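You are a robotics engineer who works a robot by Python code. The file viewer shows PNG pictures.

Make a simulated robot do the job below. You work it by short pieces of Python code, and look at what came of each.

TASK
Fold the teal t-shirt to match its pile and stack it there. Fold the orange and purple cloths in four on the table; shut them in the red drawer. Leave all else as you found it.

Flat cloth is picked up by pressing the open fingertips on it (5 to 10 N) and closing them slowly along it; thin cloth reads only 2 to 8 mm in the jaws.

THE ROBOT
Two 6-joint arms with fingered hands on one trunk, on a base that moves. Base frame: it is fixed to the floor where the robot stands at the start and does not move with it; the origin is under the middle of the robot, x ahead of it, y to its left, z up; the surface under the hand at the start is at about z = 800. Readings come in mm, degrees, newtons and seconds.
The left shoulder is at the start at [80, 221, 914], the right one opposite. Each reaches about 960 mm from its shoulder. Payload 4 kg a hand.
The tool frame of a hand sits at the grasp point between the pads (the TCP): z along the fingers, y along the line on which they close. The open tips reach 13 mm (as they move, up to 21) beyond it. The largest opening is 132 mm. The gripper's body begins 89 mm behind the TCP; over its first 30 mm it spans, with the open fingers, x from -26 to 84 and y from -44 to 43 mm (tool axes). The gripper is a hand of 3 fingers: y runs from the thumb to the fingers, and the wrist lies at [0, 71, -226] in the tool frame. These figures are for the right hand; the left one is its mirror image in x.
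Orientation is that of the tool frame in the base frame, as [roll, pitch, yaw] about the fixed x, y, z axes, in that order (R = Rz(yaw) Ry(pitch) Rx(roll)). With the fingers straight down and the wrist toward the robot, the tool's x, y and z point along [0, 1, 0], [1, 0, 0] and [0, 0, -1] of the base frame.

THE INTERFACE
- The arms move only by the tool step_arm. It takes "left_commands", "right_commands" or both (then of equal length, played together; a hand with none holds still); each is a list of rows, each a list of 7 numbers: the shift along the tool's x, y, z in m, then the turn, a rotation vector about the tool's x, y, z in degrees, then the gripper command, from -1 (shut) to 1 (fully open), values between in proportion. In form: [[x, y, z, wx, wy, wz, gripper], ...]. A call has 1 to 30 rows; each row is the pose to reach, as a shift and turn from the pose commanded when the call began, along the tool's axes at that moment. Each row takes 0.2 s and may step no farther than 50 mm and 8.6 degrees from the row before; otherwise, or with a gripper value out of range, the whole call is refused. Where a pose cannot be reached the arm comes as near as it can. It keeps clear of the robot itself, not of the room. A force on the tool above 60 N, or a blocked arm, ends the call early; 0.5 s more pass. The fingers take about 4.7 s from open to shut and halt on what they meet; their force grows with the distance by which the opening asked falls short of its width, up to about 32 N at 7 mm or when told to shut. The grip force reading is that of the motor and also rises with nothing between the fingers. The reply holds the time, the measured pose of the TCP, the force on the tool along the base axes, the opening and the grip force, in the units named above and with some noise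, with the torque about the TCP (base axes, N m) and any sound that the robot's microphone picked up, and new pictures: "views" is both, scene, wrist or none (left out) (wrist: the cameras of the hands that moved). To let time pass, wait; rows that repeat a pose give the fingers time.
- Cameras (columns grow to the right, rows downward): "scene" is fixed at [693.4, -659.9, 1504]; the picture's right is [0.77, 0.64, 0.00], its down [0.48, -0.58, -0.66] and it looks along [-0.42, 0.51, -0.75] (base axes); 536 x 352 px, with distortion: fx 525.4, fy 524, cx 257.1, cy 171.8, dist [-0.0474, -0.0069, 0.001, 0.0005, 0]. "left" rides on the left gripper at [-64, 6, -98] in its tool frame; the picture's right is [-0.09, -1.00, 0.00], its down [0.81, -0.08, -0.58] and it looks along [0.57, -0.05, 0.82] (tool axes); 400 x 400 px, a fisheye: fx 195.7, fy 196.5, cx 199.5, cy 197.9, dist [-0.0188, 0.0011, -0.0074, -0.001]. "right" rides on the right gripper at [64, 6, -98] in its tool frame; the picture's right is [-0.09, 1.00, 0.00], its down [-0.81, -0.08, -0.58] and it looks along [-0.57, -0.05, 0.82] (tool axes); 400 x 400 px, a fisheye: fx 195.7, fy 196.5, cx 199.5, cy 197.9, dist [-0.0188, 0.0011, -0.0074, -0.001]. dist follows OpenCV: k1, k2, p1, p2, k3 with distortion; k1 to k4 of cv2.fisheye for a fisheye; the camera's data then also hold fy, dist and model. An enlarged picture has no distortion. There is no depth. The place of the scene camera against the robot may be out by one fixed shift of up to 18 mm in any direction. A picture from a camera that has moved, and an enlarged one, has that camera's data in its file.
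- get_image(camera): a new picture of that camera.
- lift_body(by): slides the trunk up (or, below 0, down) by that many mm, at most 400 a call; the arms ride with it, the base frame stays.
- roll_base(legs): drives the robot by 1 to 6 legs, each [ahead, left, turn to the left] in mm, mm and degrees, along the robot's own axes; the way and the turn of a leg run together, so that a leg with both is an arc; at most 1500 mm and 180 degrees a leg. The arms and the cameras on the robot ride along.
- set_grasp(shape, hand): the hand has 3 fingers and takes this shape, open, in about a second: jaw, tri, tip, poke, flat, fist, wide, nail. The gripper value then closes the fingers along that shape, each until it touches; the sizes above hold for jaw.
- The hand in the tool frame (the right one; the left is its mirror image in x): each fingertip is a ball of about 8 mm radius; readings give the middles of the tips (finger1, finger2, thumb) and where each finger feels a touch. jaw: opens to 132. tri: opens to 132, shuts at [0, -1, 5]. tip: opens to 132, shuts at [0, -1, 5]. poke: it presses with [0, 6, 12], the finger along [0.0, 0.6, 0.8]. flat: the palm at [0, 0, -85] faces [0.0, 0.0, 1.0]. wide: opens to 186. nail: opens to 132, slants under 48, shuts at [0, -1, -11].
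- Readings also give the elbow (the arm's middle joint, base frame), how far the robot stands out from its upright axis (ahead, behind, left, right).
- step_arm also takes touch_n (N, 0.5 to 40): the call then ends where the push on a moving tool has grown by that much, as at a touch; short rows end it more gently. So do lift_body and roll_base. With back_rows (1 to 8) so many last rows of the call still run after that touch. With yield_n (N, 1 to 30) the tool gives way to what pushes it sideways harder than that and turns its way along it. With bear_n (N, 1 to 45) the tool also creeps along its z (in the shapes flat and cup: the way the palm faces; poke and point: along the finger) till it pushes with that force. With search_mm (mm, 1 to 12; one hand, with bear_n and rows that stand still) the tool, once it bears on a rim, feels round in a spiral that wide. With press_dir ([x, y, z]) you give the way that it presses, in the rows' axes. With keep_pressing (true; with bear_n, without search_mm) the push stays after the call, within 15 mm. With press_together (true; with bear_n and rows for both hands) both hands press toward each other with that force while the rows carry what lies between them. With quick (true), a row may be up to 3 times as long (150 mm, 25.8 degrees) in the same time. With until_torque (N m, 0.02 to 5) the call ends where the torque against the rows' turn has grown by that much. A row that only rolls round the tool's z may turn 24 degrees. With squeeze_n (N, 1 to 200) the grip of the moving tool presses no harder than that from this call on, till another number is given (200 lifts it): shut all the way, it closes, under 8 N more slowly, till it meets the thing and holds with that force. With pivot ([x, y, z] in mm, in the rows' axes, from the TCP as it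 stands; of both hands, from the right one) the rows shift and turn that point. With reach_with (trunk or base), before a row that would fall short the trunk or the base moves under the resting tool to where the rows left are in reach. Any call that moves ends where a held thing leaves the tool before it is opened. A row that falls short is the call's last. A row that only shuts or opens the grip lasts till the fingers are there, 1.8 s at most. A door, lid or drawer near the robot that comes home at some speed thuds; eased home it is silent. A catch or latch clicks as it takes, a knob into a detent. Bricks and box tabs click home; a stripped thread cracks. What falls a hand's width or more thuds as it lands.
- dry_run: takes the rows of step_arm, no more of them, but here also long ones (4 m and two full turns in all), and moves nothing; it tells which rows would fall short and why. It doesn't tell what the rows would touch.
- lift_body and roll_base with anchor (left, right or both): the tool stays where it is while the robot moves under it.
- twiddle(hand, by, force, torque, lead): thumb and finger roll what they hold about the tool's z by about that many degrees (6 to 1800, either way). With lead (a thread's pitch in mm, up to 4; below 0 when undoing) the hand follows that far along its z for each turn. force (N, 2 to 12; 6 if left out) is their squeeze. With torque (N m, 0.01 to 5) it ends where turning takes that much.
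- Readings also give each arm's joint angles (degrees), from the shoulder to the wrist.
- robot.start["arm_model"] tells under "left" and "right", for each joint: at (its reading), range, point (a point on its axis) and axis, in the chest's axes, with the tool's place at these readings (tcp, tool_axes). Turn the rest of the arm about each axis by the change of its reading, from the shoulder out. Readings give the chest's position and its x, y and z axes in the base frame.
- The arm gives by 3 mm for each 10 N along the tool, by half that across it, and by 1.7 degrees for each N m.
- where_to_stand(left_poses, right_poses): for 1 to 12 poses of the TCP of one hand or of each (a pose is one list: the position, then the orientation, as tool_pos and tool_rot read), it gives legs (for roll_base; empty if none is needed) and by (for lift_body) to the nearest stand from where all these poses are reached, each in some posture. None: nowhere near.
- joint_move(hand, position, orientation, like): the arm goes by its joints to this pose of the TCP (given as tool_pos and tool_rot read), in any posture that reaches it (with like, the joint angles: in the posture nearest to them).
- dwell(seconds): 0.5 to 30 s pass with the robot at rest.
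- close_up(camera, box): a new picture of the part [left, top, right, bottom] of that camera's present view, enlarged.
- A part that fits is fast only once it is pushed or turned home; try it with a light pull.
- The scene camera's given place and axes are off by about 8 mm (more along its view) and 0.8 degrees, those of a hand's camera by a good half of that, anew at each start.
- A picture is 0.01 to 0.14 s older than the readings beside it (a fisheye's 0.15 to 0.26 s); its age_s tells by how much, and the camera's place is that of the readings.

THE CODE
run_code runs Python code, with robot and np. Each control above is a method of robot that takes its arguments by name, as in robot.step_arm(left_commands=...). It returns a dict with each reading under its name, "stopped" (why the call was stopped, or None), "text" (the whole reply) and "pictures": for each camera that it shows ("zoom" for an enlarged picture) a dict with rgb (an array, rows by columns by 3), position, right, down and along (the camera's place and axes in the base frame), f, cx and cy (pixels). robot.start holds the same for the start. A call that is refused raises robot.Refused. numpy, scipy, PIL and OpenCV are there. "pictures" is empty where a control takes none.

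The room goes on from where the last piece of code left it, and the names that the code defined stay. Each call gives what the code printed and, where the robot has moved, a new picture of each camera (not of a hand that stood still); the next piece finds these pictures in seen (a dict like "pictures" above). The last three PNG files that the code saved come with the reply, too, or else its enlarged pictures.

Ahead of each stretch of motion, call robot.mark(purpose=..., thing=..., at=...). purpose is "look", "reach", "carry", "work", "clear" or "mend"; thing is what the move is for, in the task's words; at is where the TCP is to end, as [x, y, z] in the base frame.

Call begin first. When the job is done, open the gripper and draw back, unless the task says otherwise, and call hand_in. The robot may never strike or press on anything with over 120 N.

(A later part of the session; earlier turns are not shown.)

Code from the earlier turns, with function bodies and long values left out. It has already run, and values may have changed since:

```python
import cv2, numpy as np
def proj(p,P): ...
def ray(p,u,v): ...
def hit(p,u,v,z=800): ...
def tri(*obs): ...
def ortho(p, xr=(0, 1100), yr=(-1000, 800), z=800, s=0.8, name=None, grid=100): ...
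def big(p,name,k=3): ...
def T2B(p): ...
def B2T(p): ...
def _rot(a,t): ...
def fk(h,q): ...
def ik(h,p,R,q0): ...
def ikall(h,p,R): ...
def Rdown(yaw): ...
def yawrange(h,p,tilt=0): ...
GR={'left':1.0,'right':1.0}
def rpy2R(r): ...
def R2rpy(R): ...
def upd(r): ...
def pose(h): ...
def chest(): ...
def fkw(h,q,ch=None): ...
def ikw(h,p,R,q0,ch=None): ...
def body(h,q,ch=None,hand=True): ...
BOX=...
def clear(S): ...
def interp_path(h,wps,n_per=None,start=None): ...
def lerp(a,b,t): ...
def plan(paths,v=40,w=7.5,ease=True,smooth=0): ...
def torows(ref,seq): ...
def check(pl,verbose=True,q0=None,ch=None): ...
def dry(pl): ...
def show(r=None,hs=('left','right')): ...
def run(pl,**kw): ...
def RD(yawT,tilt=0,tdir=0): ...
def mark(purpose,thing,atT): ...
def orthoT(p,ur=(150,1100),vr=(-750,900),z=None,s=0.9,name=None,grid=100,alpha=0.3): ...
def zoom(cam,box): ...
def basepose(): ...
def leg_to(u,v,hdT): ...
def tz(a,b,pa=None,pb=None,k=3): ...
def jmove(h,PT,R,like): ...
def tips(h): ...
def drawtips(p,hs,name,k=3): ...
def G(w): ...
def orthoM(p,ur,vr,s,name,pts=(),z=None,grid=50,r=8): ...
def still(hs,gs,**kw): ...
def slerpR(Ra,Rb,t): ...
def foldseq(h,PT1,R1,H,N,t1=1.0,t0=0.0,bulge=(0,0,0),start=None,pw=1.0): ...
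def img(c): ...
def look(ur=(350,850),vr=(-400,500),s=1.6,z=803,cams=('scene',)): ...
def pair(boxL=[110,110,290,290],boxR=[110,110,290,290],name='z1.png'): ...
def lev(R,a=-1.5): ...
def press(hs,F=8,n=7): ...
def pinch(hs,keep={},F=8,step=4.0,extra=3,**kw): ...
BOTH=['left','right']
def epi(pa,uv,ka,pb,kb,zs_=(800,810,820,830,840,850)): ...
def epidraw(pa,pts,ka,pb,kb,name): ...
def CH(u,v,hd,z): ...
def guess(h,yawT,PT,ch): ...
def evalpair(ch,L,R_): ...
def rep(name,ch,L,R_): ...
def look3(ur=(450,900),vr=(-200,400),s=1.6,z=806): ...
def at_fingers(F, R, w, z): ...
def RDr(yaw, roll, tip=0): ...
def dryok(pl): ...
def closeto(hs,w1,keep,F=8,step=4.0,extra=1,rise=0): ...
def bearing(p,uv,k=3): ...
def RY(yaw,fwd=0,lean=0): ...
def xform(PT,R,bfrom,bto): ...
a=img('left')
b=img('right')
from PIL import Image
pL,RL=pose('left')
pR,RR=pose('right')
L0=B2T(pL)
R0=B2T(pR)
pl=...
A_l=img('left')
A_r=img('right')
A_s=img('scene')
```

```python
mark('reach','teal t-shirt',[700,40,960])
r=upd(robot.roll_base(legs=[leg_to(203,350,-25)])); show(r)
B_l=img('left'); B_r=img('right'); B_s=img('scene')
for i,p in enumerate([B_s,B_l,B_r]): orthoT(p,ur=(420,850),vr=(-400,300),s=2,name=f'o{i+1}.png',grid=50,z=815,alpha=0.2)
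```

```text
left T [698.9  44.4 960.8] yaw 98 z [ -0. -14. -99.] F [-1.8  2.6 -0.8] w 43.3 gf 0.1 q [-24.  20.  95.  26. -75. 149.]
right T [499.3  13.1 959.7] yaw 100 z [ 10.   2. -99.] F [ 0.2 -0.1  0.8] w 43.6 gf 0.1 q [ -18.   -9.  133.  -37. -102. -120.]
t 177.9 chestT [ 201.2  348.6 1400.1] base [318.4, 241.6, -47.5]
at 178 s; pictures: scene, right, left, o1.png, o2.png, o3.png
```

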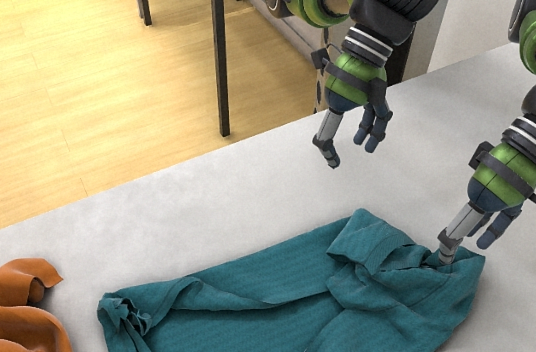

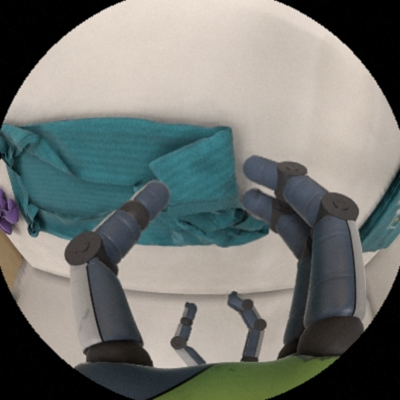

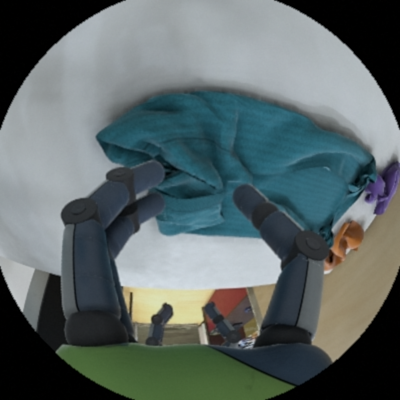

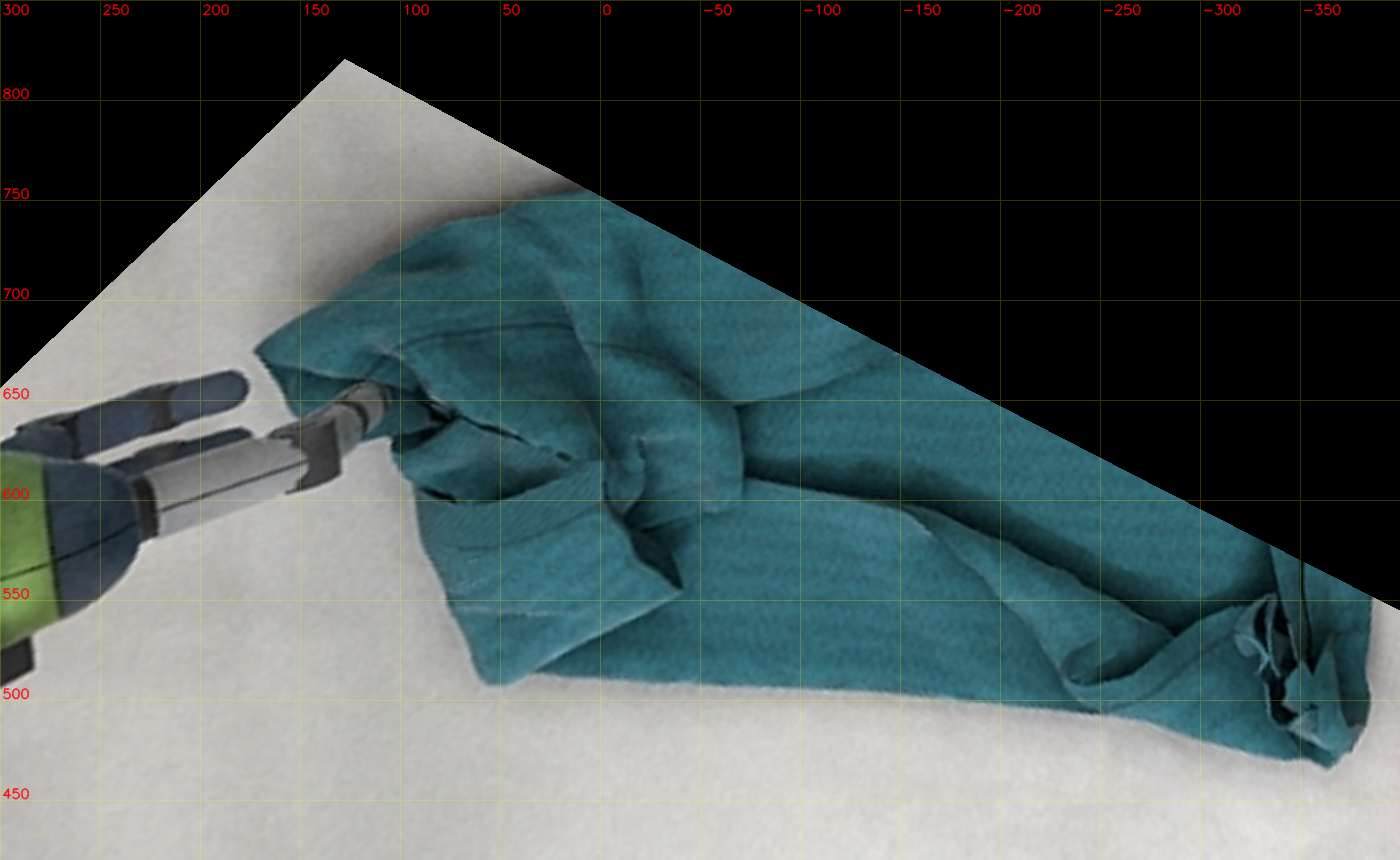

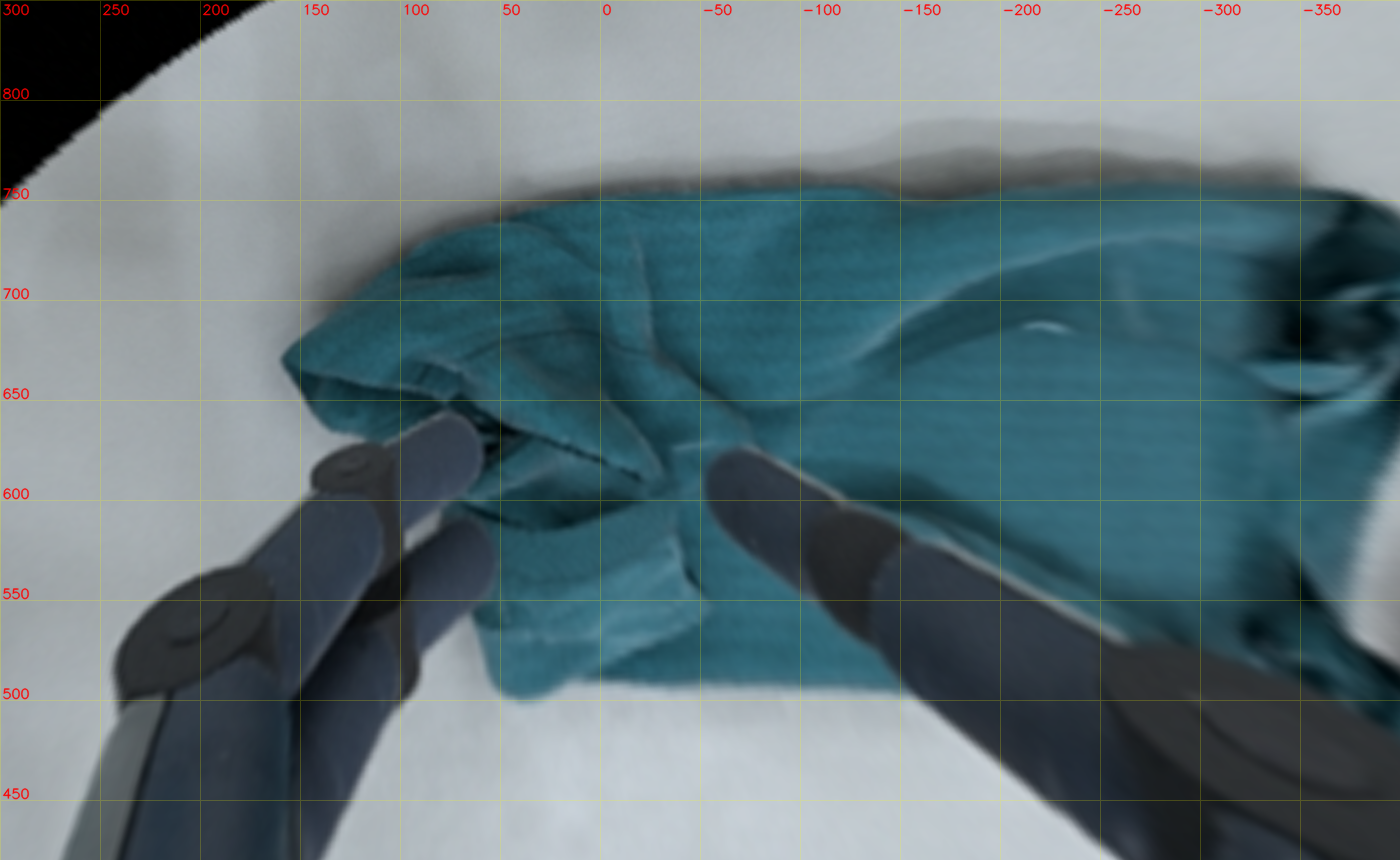

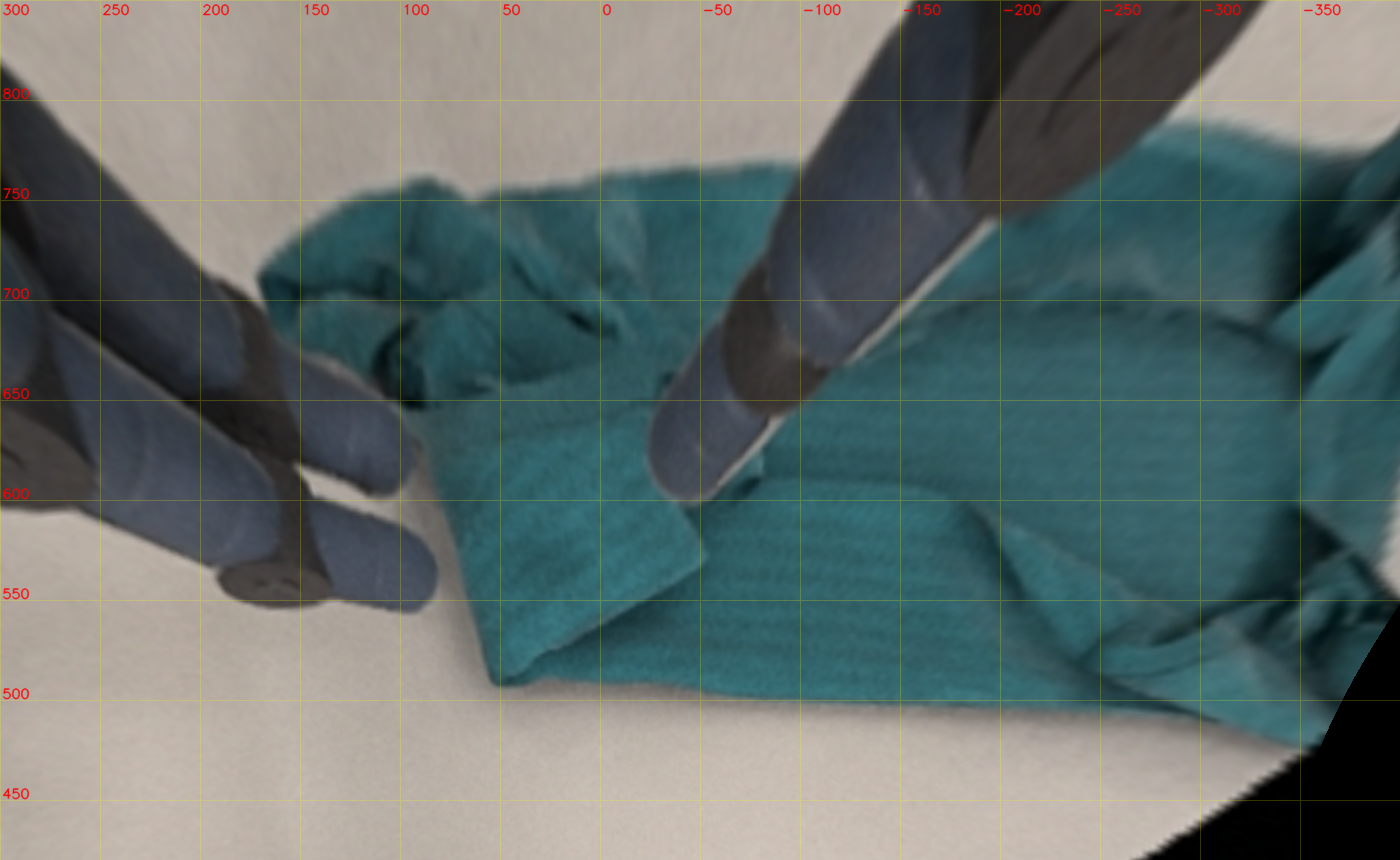

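```python
Zs=zoom('scene',[310,190,500,340]); Zl=zoom('left',[85,80,255,250]); Zr=zoom('right',[120,100,290,270])
big(Zs,'z1.png',2); big(Zl,'z2.png',2); big(Zr,'z3.png',2); print(Zs['rgb'].shape,Zl['rgb'].shape)
```

```text
(351, 536, 3) (400, 400, 3)
at 178 s; pictures: z1.png, z2.png, z3.png
```

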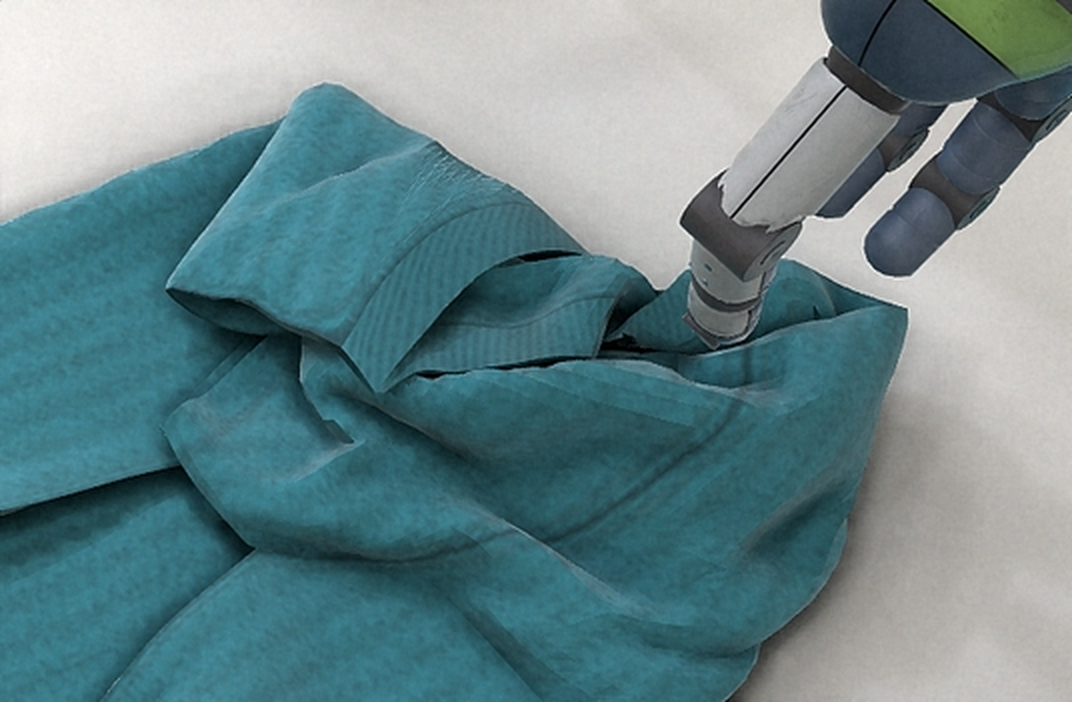

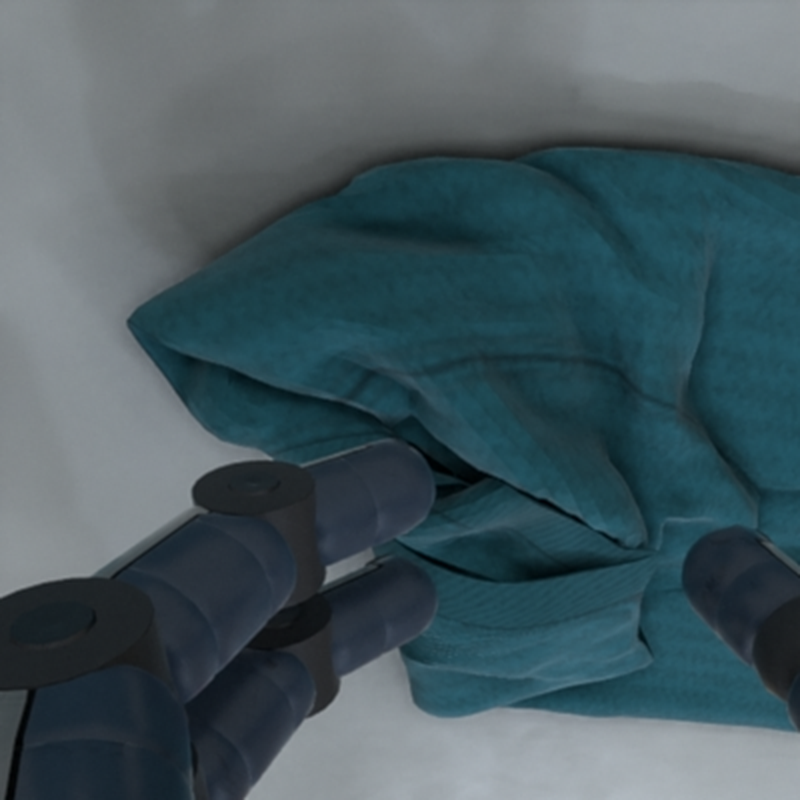

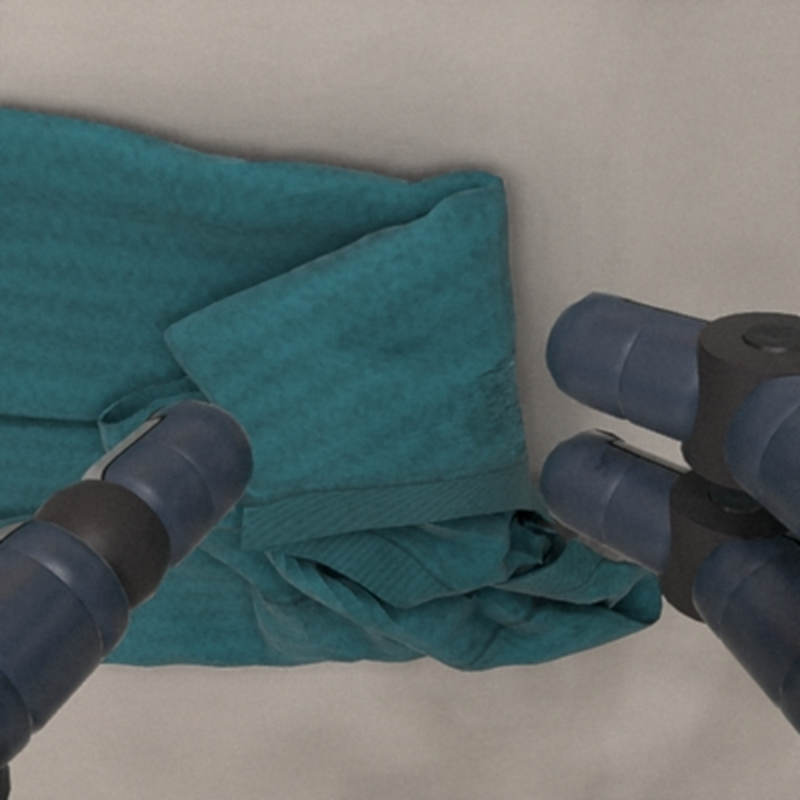

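```python
def t3(obs,k=2):
    X,e=tri(*[(p,a[0]/k-.5+.5/k,a[1]/k-.5+.5/k) for p,a in obs]); return B2T(X).round(),np.round(e,1)
F={'far sh':((907,308),(128,322),(660,605)),'near sh':((167,289),(652,662),(163,333)),'collar tip':((380,393),(655,558),(245,550)),'near fold':((325,85),(435,715),(497,178))}
for n,(a,b,c) in F.items(): print(n,t3([(Zs,a),(Zl,b),(Zr,c)]),t3([(Zl,b),(Zr,c)]),t3([(Zs,a),(Zr,c)]),t3([(Zs,a),(Zl,b)]))
```

```text
far sh (array([680., 155., 836.]), array([3.8, 3.9, 1.4])) (array([678., 154., 836.]), array([2., 2.])) (array([682., 159., 834.]), array([1.1, 1.1])) (array([688., 143., 857.]), array([1.2, 1.2]))
near sh (array([562., -48., 832.]), array([2.1, 1.5, 1.1])) (array([560., -48., 832.]), array([0.4, 0.4])) (array([563., -48., 830.]), array([1.2, 1.2])) (array([563., -47., 833.]), array([1.6, 1.6]))
collar tip (array([635., -20., 857.]), array([2.5, 2.5, 0.7])) (array([633., -20., 858.]), array([0.6, 0.6])) (array([637., -20., 855.]), array([0.6, 0.6])) (array([635., -20., 857.]), array([2.5, 2.5]))
near fold (array([509.,  49., 822.]), array([4.7, 5.5, 4.3])) (array([506.,  48., 823.]), array([4.1, 4.1])) (array([509.,  55., 815.]), array([1.3, 1.3])) (array([520.,  45., 834.]), array([0.1, 0.1]))
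at 178 s; pictures: none, as the robot has not moved
```

```python
RL1=lev(RD(110),-1.0); RR1=RDr(95,4,0)
PL1=at_fingers([673,174],RL1,38,862); PR1=at_fingers([560,-12],RR1,38,866)
print(PL1,PR1)
pl=plan({'left':[(T2B(PL1+[0,-20,40]),None,G(38)),(T2B(PL1),RL1,G(38))],'right':[(T2B(PR1+[-10,8,40]),None,G(38)),(T2B(PR1),RR1,G(38))]},smooth=1)
check(pl)
ch=CH(201,349,-24.5,1400)
rep('top',ch,((745,0,1090),85,0,0),((505,0,1090),110,8,20))
rep('top2',ch,((745,60,1060),85,0,0),((505,60,1060),110,8,20))
rep('end',ch,((745,275,830),82,0,0),((505,275,830),114,8,24))
ch=CH(201,430,-24.5,1400)
rep('end430',ch,((745,275,830),82,0,0),((505,275,830),114,8,24))
rep('end430 t',ch,((745,275,830),82,15,-90),((505,275,830),114,15,-60))
mark('reach','teal t-shirt',PL1)
if dryok(pl): r=run(pl); show(r); pair([80,80,320,320],[80,80,320,320])
```

```text
[682.3 148.6 862. ] [562.  -38.9 866. ]
left rows 6 ikerr 0.0 jump 7 clear {'table': 136, 'wallL': 266, 'wallR': 695, 'wallB': 274} 
   qmin [-23.   7.  97.  16. -74. 143.] qmax [-19.  18. 101.  30. -70. 155.] end [-21.   7.  98.  16. -70. 155.]
right rows 6 ikerr 0.0 jump 5 clear {'table': 138, 'wallL': 636, 'wallR': 575, 'wallB': 454} 
   qmin [ -16.   -7.  108.  -36.  -99. -120.] qmax [ -11.   -1.  129.  -34.  -89. -112.] end [ -11.   -1.  108.  -36.  -89. -112.]
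   arm-arm 81
top err 0 6 aa 138 tab 162 wL 296 wR 609 qL [-25.  44.  80.  28. -93. 143.] qR [ -12.    5.  145.  -33. -115. -143.]
top2 err 0 2 aa 130 tab 161 wL 288 wR 668 qL [-21.  35.  90.  30. -96. 141.] qR [ -24.    0.  144.  -39. -115. -133.]
end err 0 0 aa 25 tab 97 wL 260 wR 711 qL [  1.   7.  93.  38. -88. 109.] qR [ -63.   -6.  107.  -41. -102.  -81.]
end430 err 0 0 aa 66 tab 97 wL 185 wR 773 qL [ -8.  13.  85.  36. -81. 115.] qR [-50. -13. 114. -40. -93. -90.]
end430 t err 0 0 aa 35 tab 100 wL 181 wR 784 qL [ -2.   9.  87.  52. -77. 104.] qR [ -60.   -8.  105.  -55. -103.  -88.]
left T [682.3 147.2 862.1] yaw 110 z [  -0.    1. -100.] F [-1.6  2.   0.1] w 39.4 gf 0.1 q [-21.   7.  99.  16. -70. 155.]
right T [562.1 -40.3 865.5] yaw 95 z [   7.    1. -100.] F [0.1 0.3 0.5] w 37.8 gf 0.0 q [ -12.   -1.  108.  -37.  -89. -112.]
t 179.8 chestT [ 201.4  347.2 1400.1] base [318.4, 241.5, -47.5]
at 180 s; pictures: scene, right, left, z1.png
```

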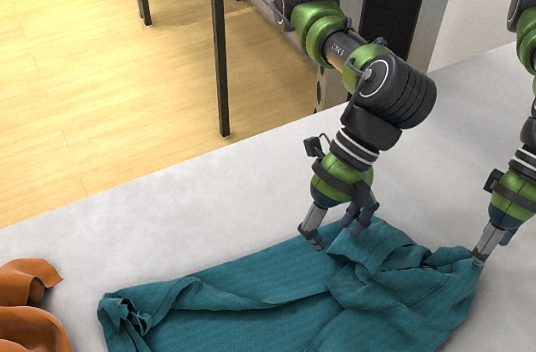

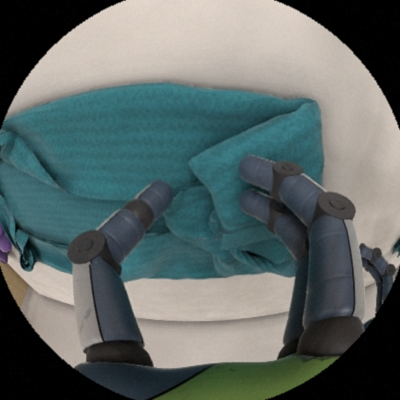

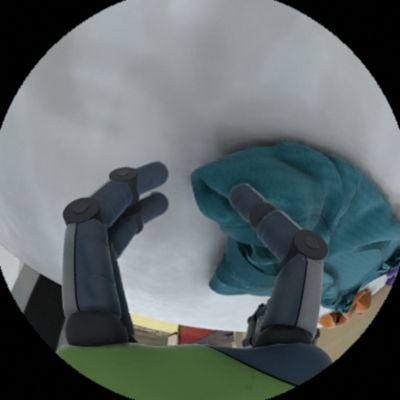

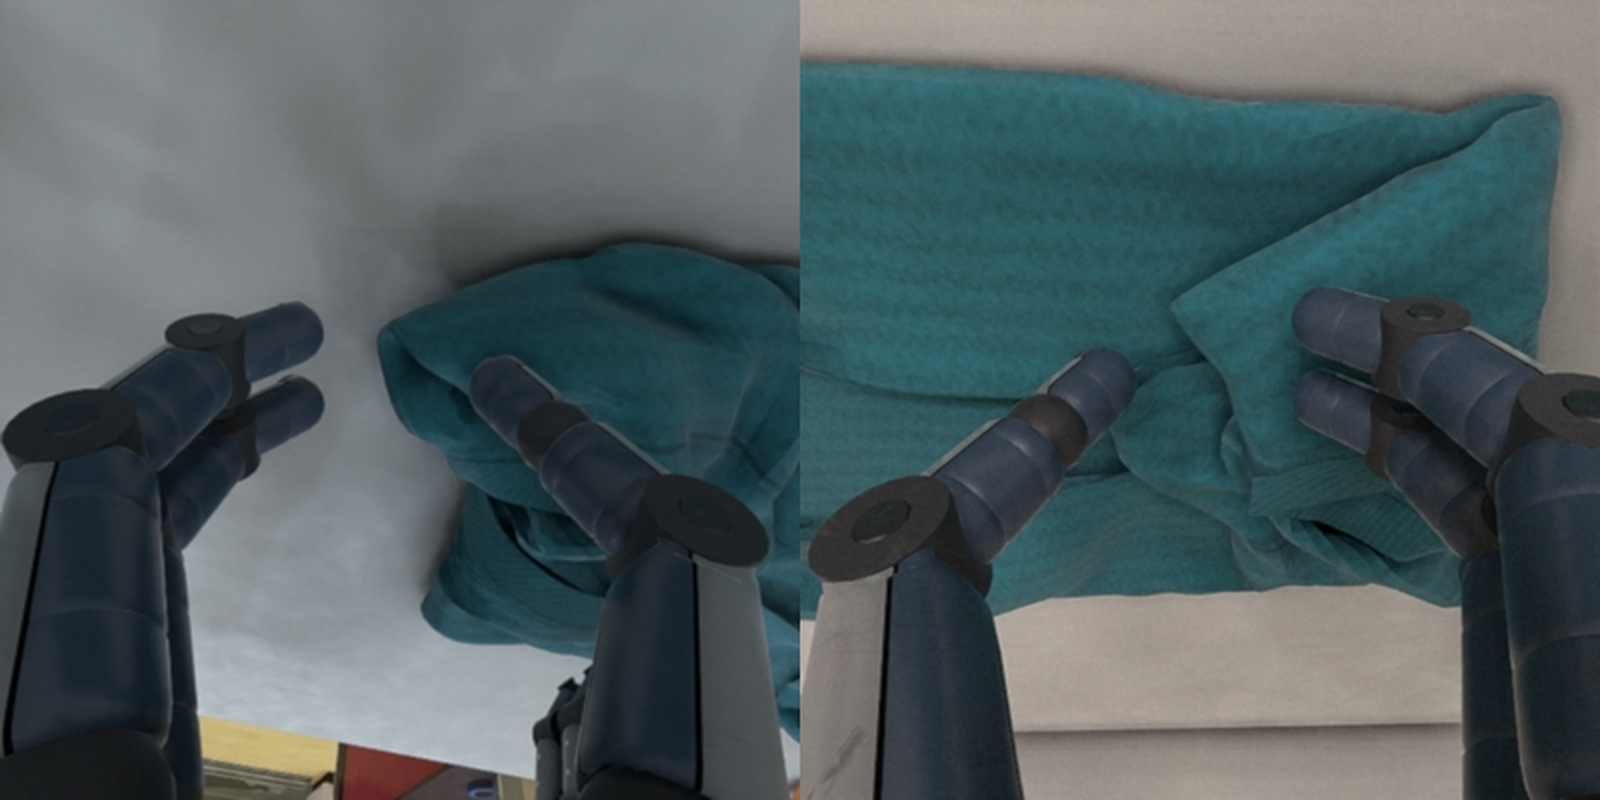

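```python
pl=plan({'left':[(T2B(PL1+[3,-3,-41]),None,None)],'right':[(T2B(PR1+[-2,0,-38]),None,None)]},v=16)
mark('reach','teal t-shirt',PL1+[3,-3,-41])
r=run(pl); show(r); pair([100,100,300,300],[100,100,300,300]); big(zoom('scene',[290,190,500,340]),'z2.png',2)
```

```text
left T [685.4 145.8 820.7] yaw 110 z [  -0.    1. -100.] F [-1.   1.9  0.3] w 39.2 gf 0.1 q [-21.   7.  92.  17. -63. 153.]
right T [560.2 -38.7 828.3] yaw 95 z [   7.    1. -100.] F [ 0.3 -0.2  0.9] w 37.8 gf 0.0 q [ -12.   -2.  103.  -37.  -85. -108.]
t 181.4 chestT [ 201.4  347.2 1400.1] base [318.4, 241.5, -47.5]
at 182 s; pictures: scene, right, left, z1.png, z2.png
```

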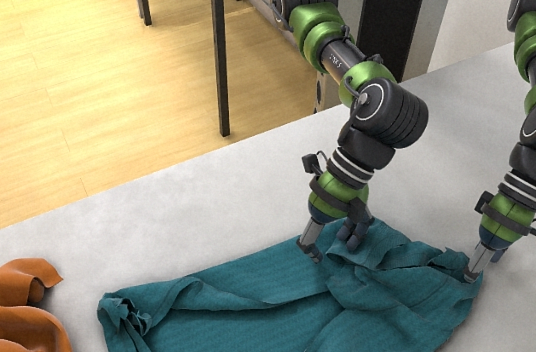

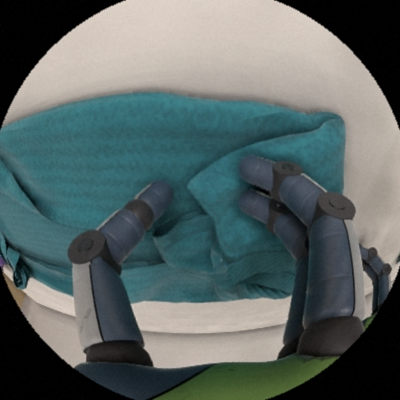

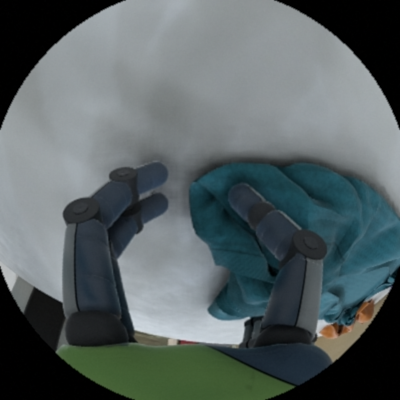

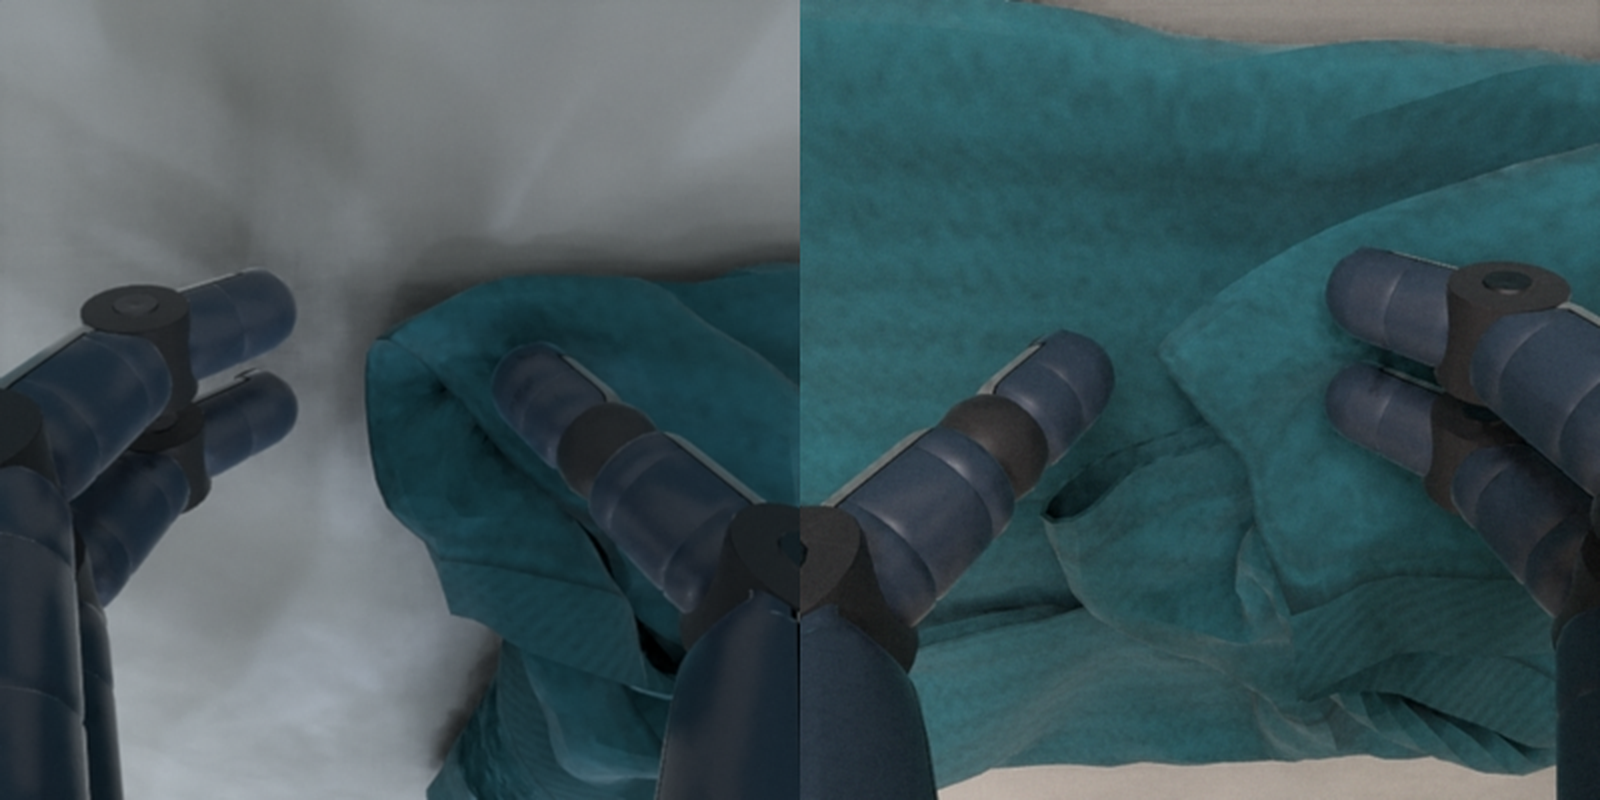

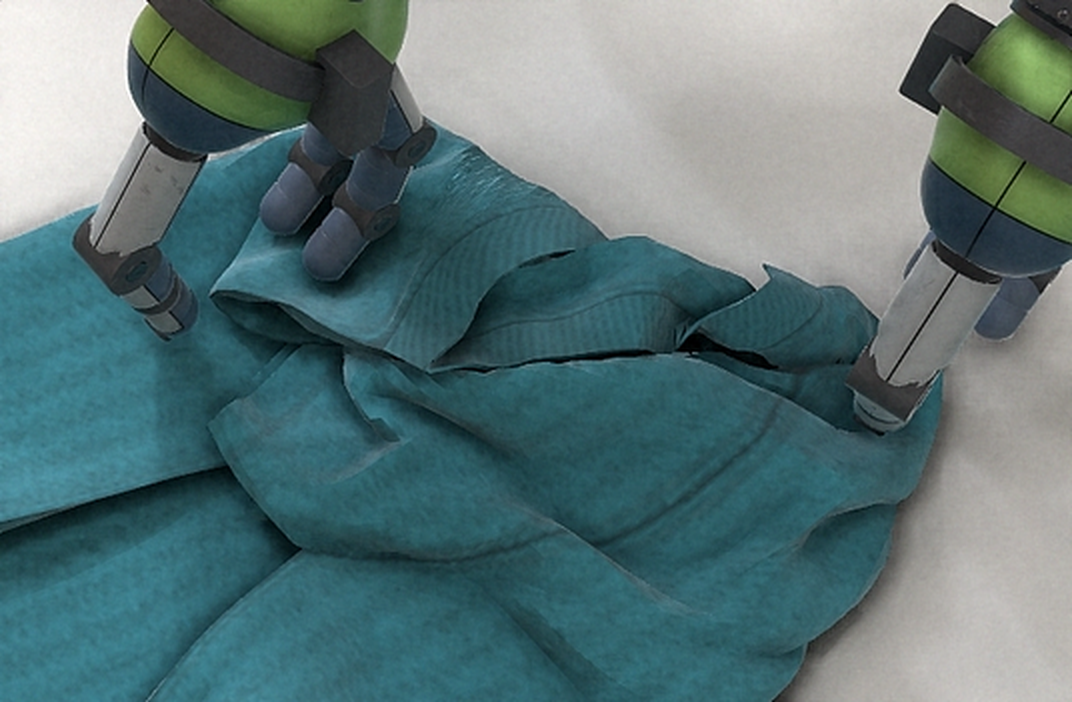

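```python
def sweep(spec,w1=0,step=4.0,extra=2,**kw):
    """spec[h]=(keep,dz): close by position, keep=+1 fingers stay, -1 thumb stays; dz: height change in the first two rows"""
    w={h:(GR[h]+1)*66 for h in spec}; n=int(np.ceil((max(w.values())-w1)/step)); a={}
    for h,(keep,dz) in spec.items():
        R=pose(h)[1]; y=R[:,1].copy(); y[2]=0; y/=np.linalg.norm(y); rows=[]
        for k in range(1,n+extra+1):
            t=min(1,k/n); d=R.T@(y*keep*min((w[h]-w1)*t,w[h]-6)/2+np.array([0,0,dz*min(1,k/2)]))/1000
            rows.append([*map(float,d),0,0,0,float(G(w[h]+(w1-w[h])*t))])
        a[h+'_commands']=rows
    r=upd(robot.step_arm(**a,**kw))
    for h in spec: GR[h]=G(w1)
    return r
mark('reach','teal t-shirt',[689,135,817])
r=sweep({'left':(-1,-3.5),'right':(1,-3)},w1=16,extra=1); show(r); pair([100,100,300,300],[100,100,300,300])
```

```text
left T [689.3 135.8 817.1] yaw 110 z [  -0.    1. -100.] F [-1.6  2.8  0.4] w 5.7 gf 2.1 q [-22.   8.  90.  17. -62. 153.]
right T [559.3 -28.3 825.2] yaw 95 z [   7.    1. -100.] F [ 0.5 -0.6  1.1] w 5.5 gf 2.2 q [ -13.   -2.  103.  -37.  -85. -107.]
t 183.9 chestT [ 201.4  347.2 1400.1] base [318.4, 241.5, -47.5]
at 185 s; pictures: scene, right, left, z1.png
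```

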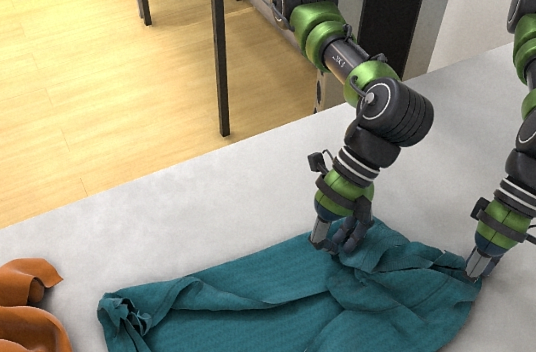

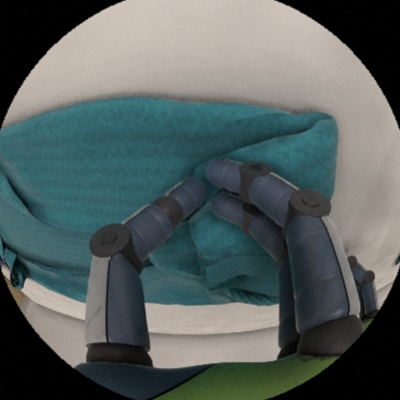

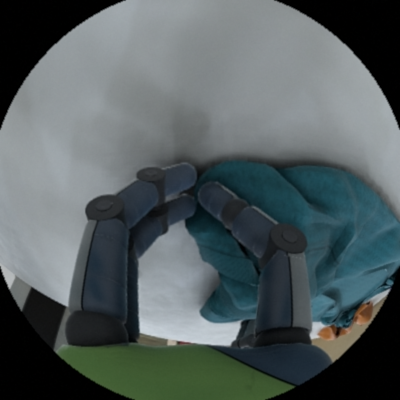

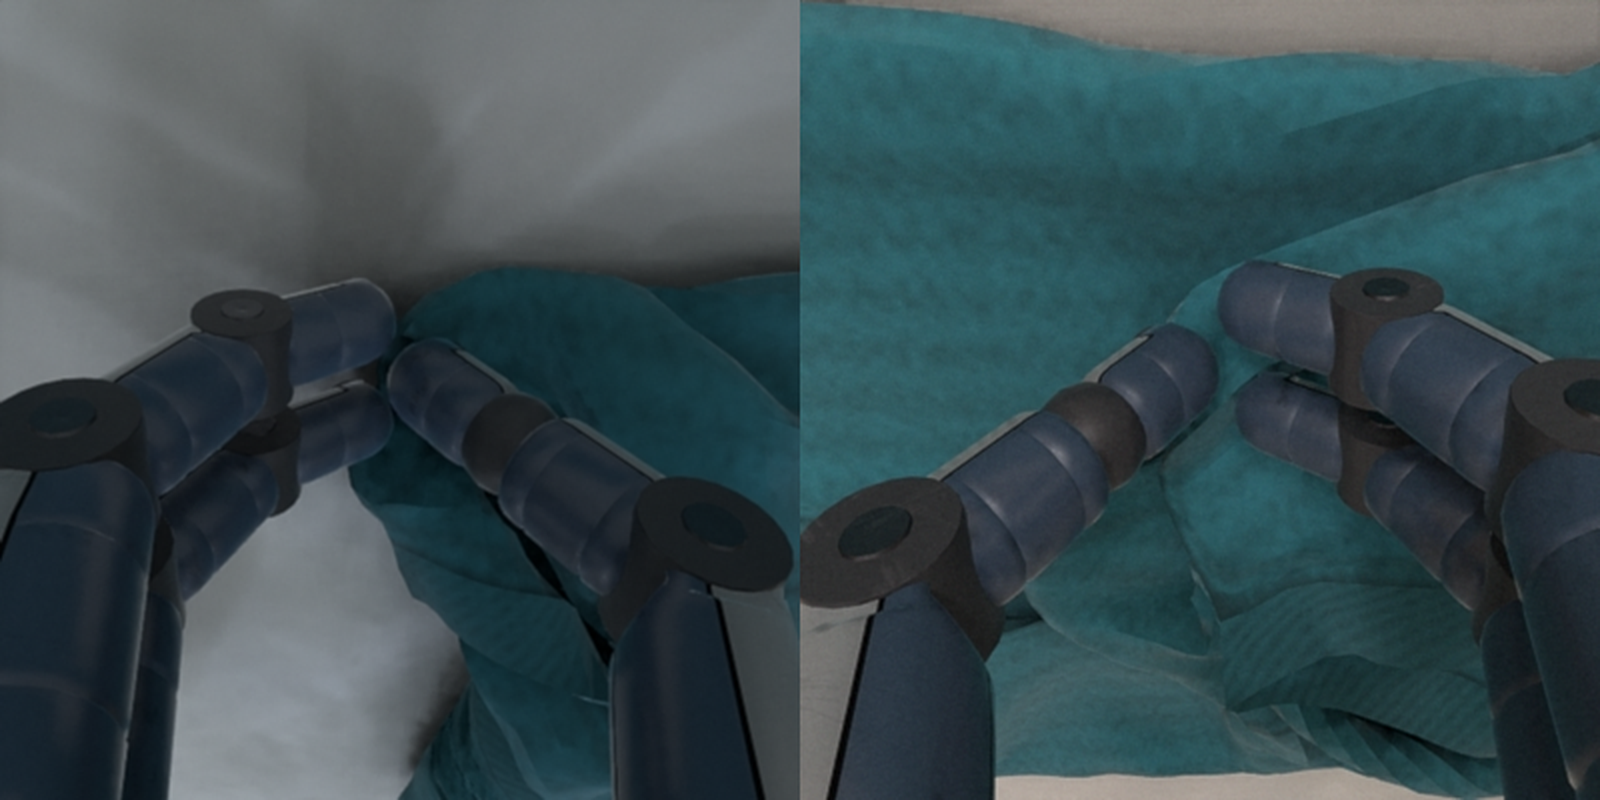

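```python
pL,RL=pose('left'); pR,RR=pose('right'); L0=B2T(pL); R0=B2T(pR)
RR2=lev(RDr(95,4,0),-28)   # thumb low, fingers high
print(B2T(RR2[:,2])*100,B2T(RR2[:,1])*100)
mark('mend','teal t-shirt',L0+[6,-22,42])
pl=plan({'left':[(T2B(L0+[0,0,26]),None,G(14)),(T2B(L0+[6,-22,42]),None,G(40))],
         'right':[(T2B(R0+[0,0,28]),None,G(14)),(T2B([562,-68,866]),RR2,G(40))]},v=25,w=6)
check(pl)
if dryok(pl):
    r=run(pl); r=still(BOTH,[G(40)]); show(r); print([B2T(t) for t in tips('right')])
    Zs=zoom('scene',[290,190,500,340]); Zl=zoom('left',[100,100,300,300]); Zr=zoom('right',[100,100,300,300])
    big(Zs,'z1.png',2); big(Zl,'z2.png',2); big(Zr,'z3.png',2)
```

```text
[  2.   47.3 -88.1] [-11.   87.7  46.8]
left rows 7 ikerr 0.0 jump 3 clear {'table': 102, 'wallL': 269, 'wallR': 727, 'wallB': 277} 
   qmin [-23.   9.  91.  15. -67. 154.] qmax [-22.  12.  93.  17. -64. 156.] end [-23.  12.  91.  15. -67. 156.]
right rows 7 ikerr 0.0 jump 7 clear {'table': 108, 'wallL': 644, 'wallR': 483, 'wallB': 445} 
   qmin [ -13.   -2.   98.  -37.  -96. -128.] qmax [   7.    9.  107.   -7.  -87. -108.] end [   7.    9.   98.   -7.  -96. -128.]
   arm-arm 74
left T [695.  113.2 858.6] yaw 110 z [  -0.    1. -100.] F [-2.1  2.4 -0.5] w 39.2 gf 0.3 q [-23.  12.  92.  15. -68. 156.]
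right T [562.  -68.  866.1] yaw 97 z [  2.  48. -88.] F [0.8 0.1 0. ] w 39.6 gf 0.0 q [   7.    9.   98.   -7.  -96. -128.]
t 186.8 chestT [ 201.6  346.6 1400.1] base [318.4, 241.5, -47.5]
[array([547. , -42.8, 873.4]), array([571. , -39.8, 874.9]), array([564.8, -91.9, 848.9])]
at 187 s; pictures: scene, right, left, z1.png, z2.png, z3.png
```

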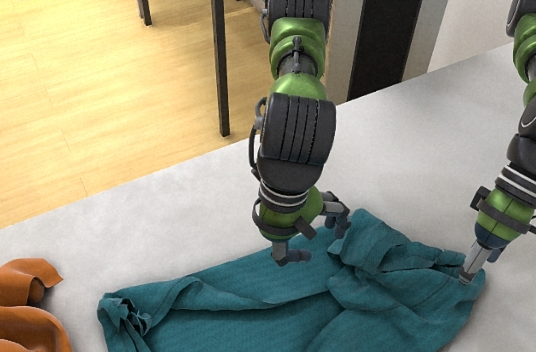

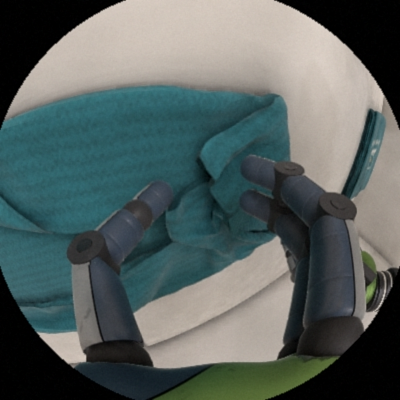

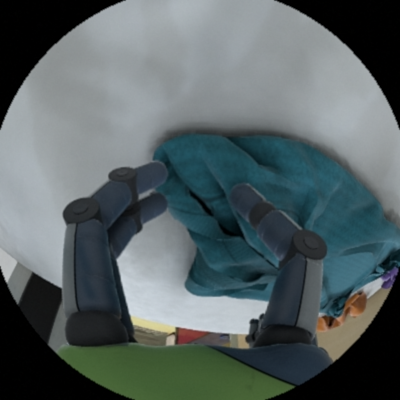

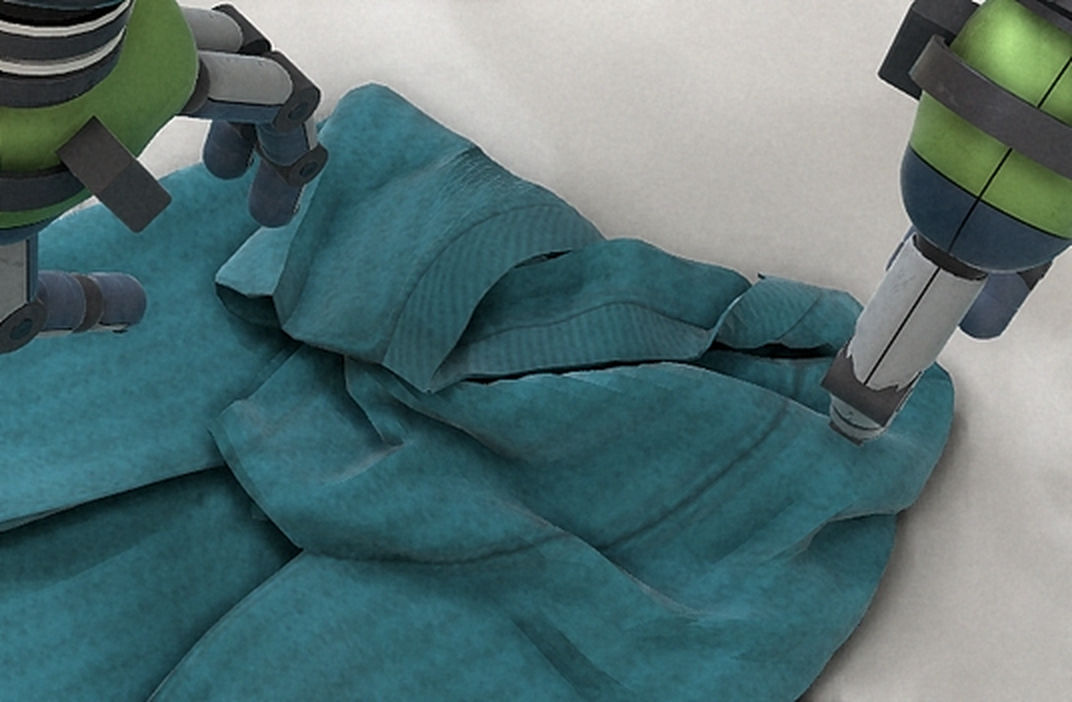

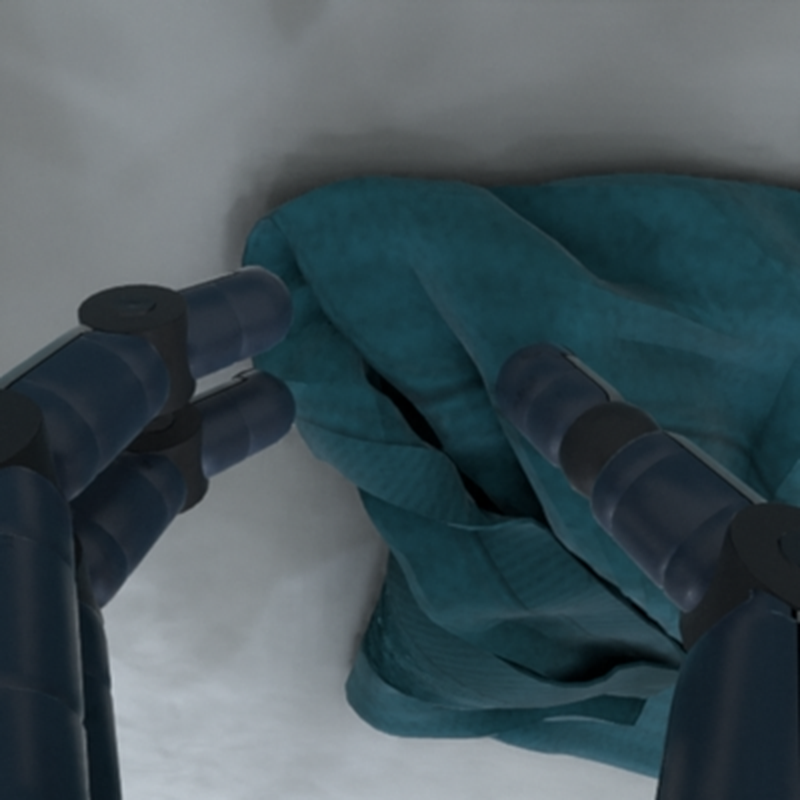

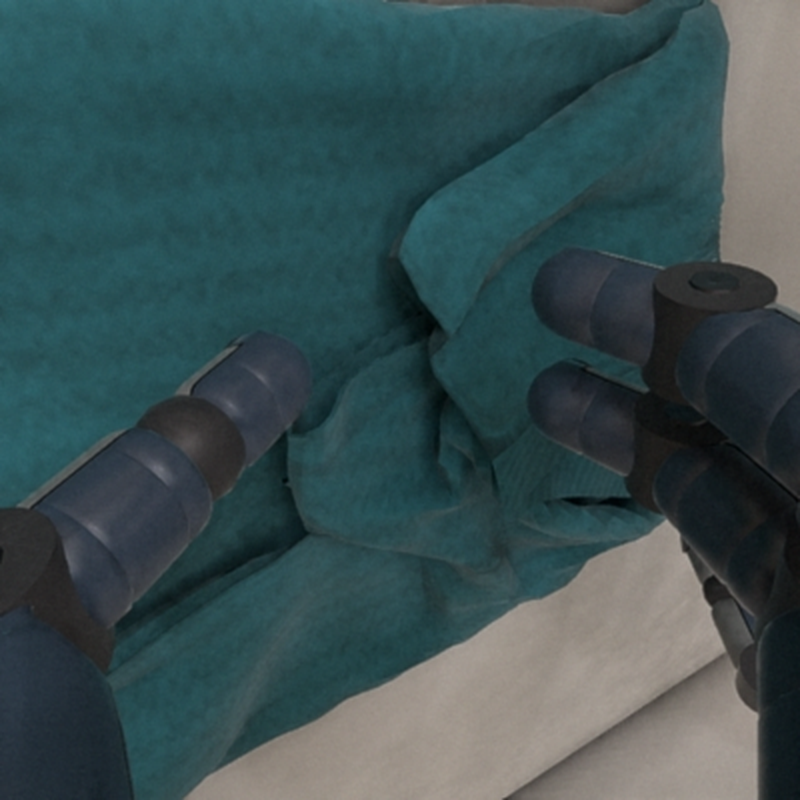

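```python
print('near tip',t3([(Zs,(217,283)),(Zr,(398,255))]))
print('near crease',t3([(Zs,(277,292)),(Zr,(452,335))]))
print('near 3',t3([(Zs,(285,330)),(Zr,(432,362))]))
print('cuff',t3([(Zs,(209,425)),(Zr,(287,483))]))
print('far tip',t3([(Zs,(945,368)),(Zl,(272,215))]))
for z in (805,815,825,835): print(z,B2T(hit(Zl,272/2,215/2,z)),B2T(hit(Zl,370/2,178/2,z)),B2T(hit(Zl,365/2,365/2,z)))
orthoM(Zl,(620,760),(30,190),5,'o1.png',pts=[B2T(t) for t in tips('left')],z=818,grid=20)
orthoM(Zr,(500,640),(-100,60),5,'o2.png',pts=[B2T(t) for t in tips('right')],z=832,grid=20)
```

```text
near tip (array([560., -44., 825.]), array([2., 2.]))
near crease (array([579., -35., 838.]), array([2.3, 2.3]))
near 3 (array([589., -38., 833.]), array([1.9, 1.9]))
cuff (array([609., -81., 839.]), array([3.1, 3.1]))
far tip (array([697., 146., 827.]), array([2., 2.]))
805 [689.8 147.  805. ] [708.6 128.6 805. ] [659.1 108.4 805. ]
815 [694.  146.5 815. ] [711.5 129.3 815. ] [665.3 110.5 815. ]
825 [698.1 146.  825. ] [714.4 130.  825. ] [671.4 112.5 825. ]
835 [702.3 145.5 835. ] [717.4 130.8 835. ] [677.6 114.6 835. ]
at 187 s; pictures: o1.png, o2.png
```

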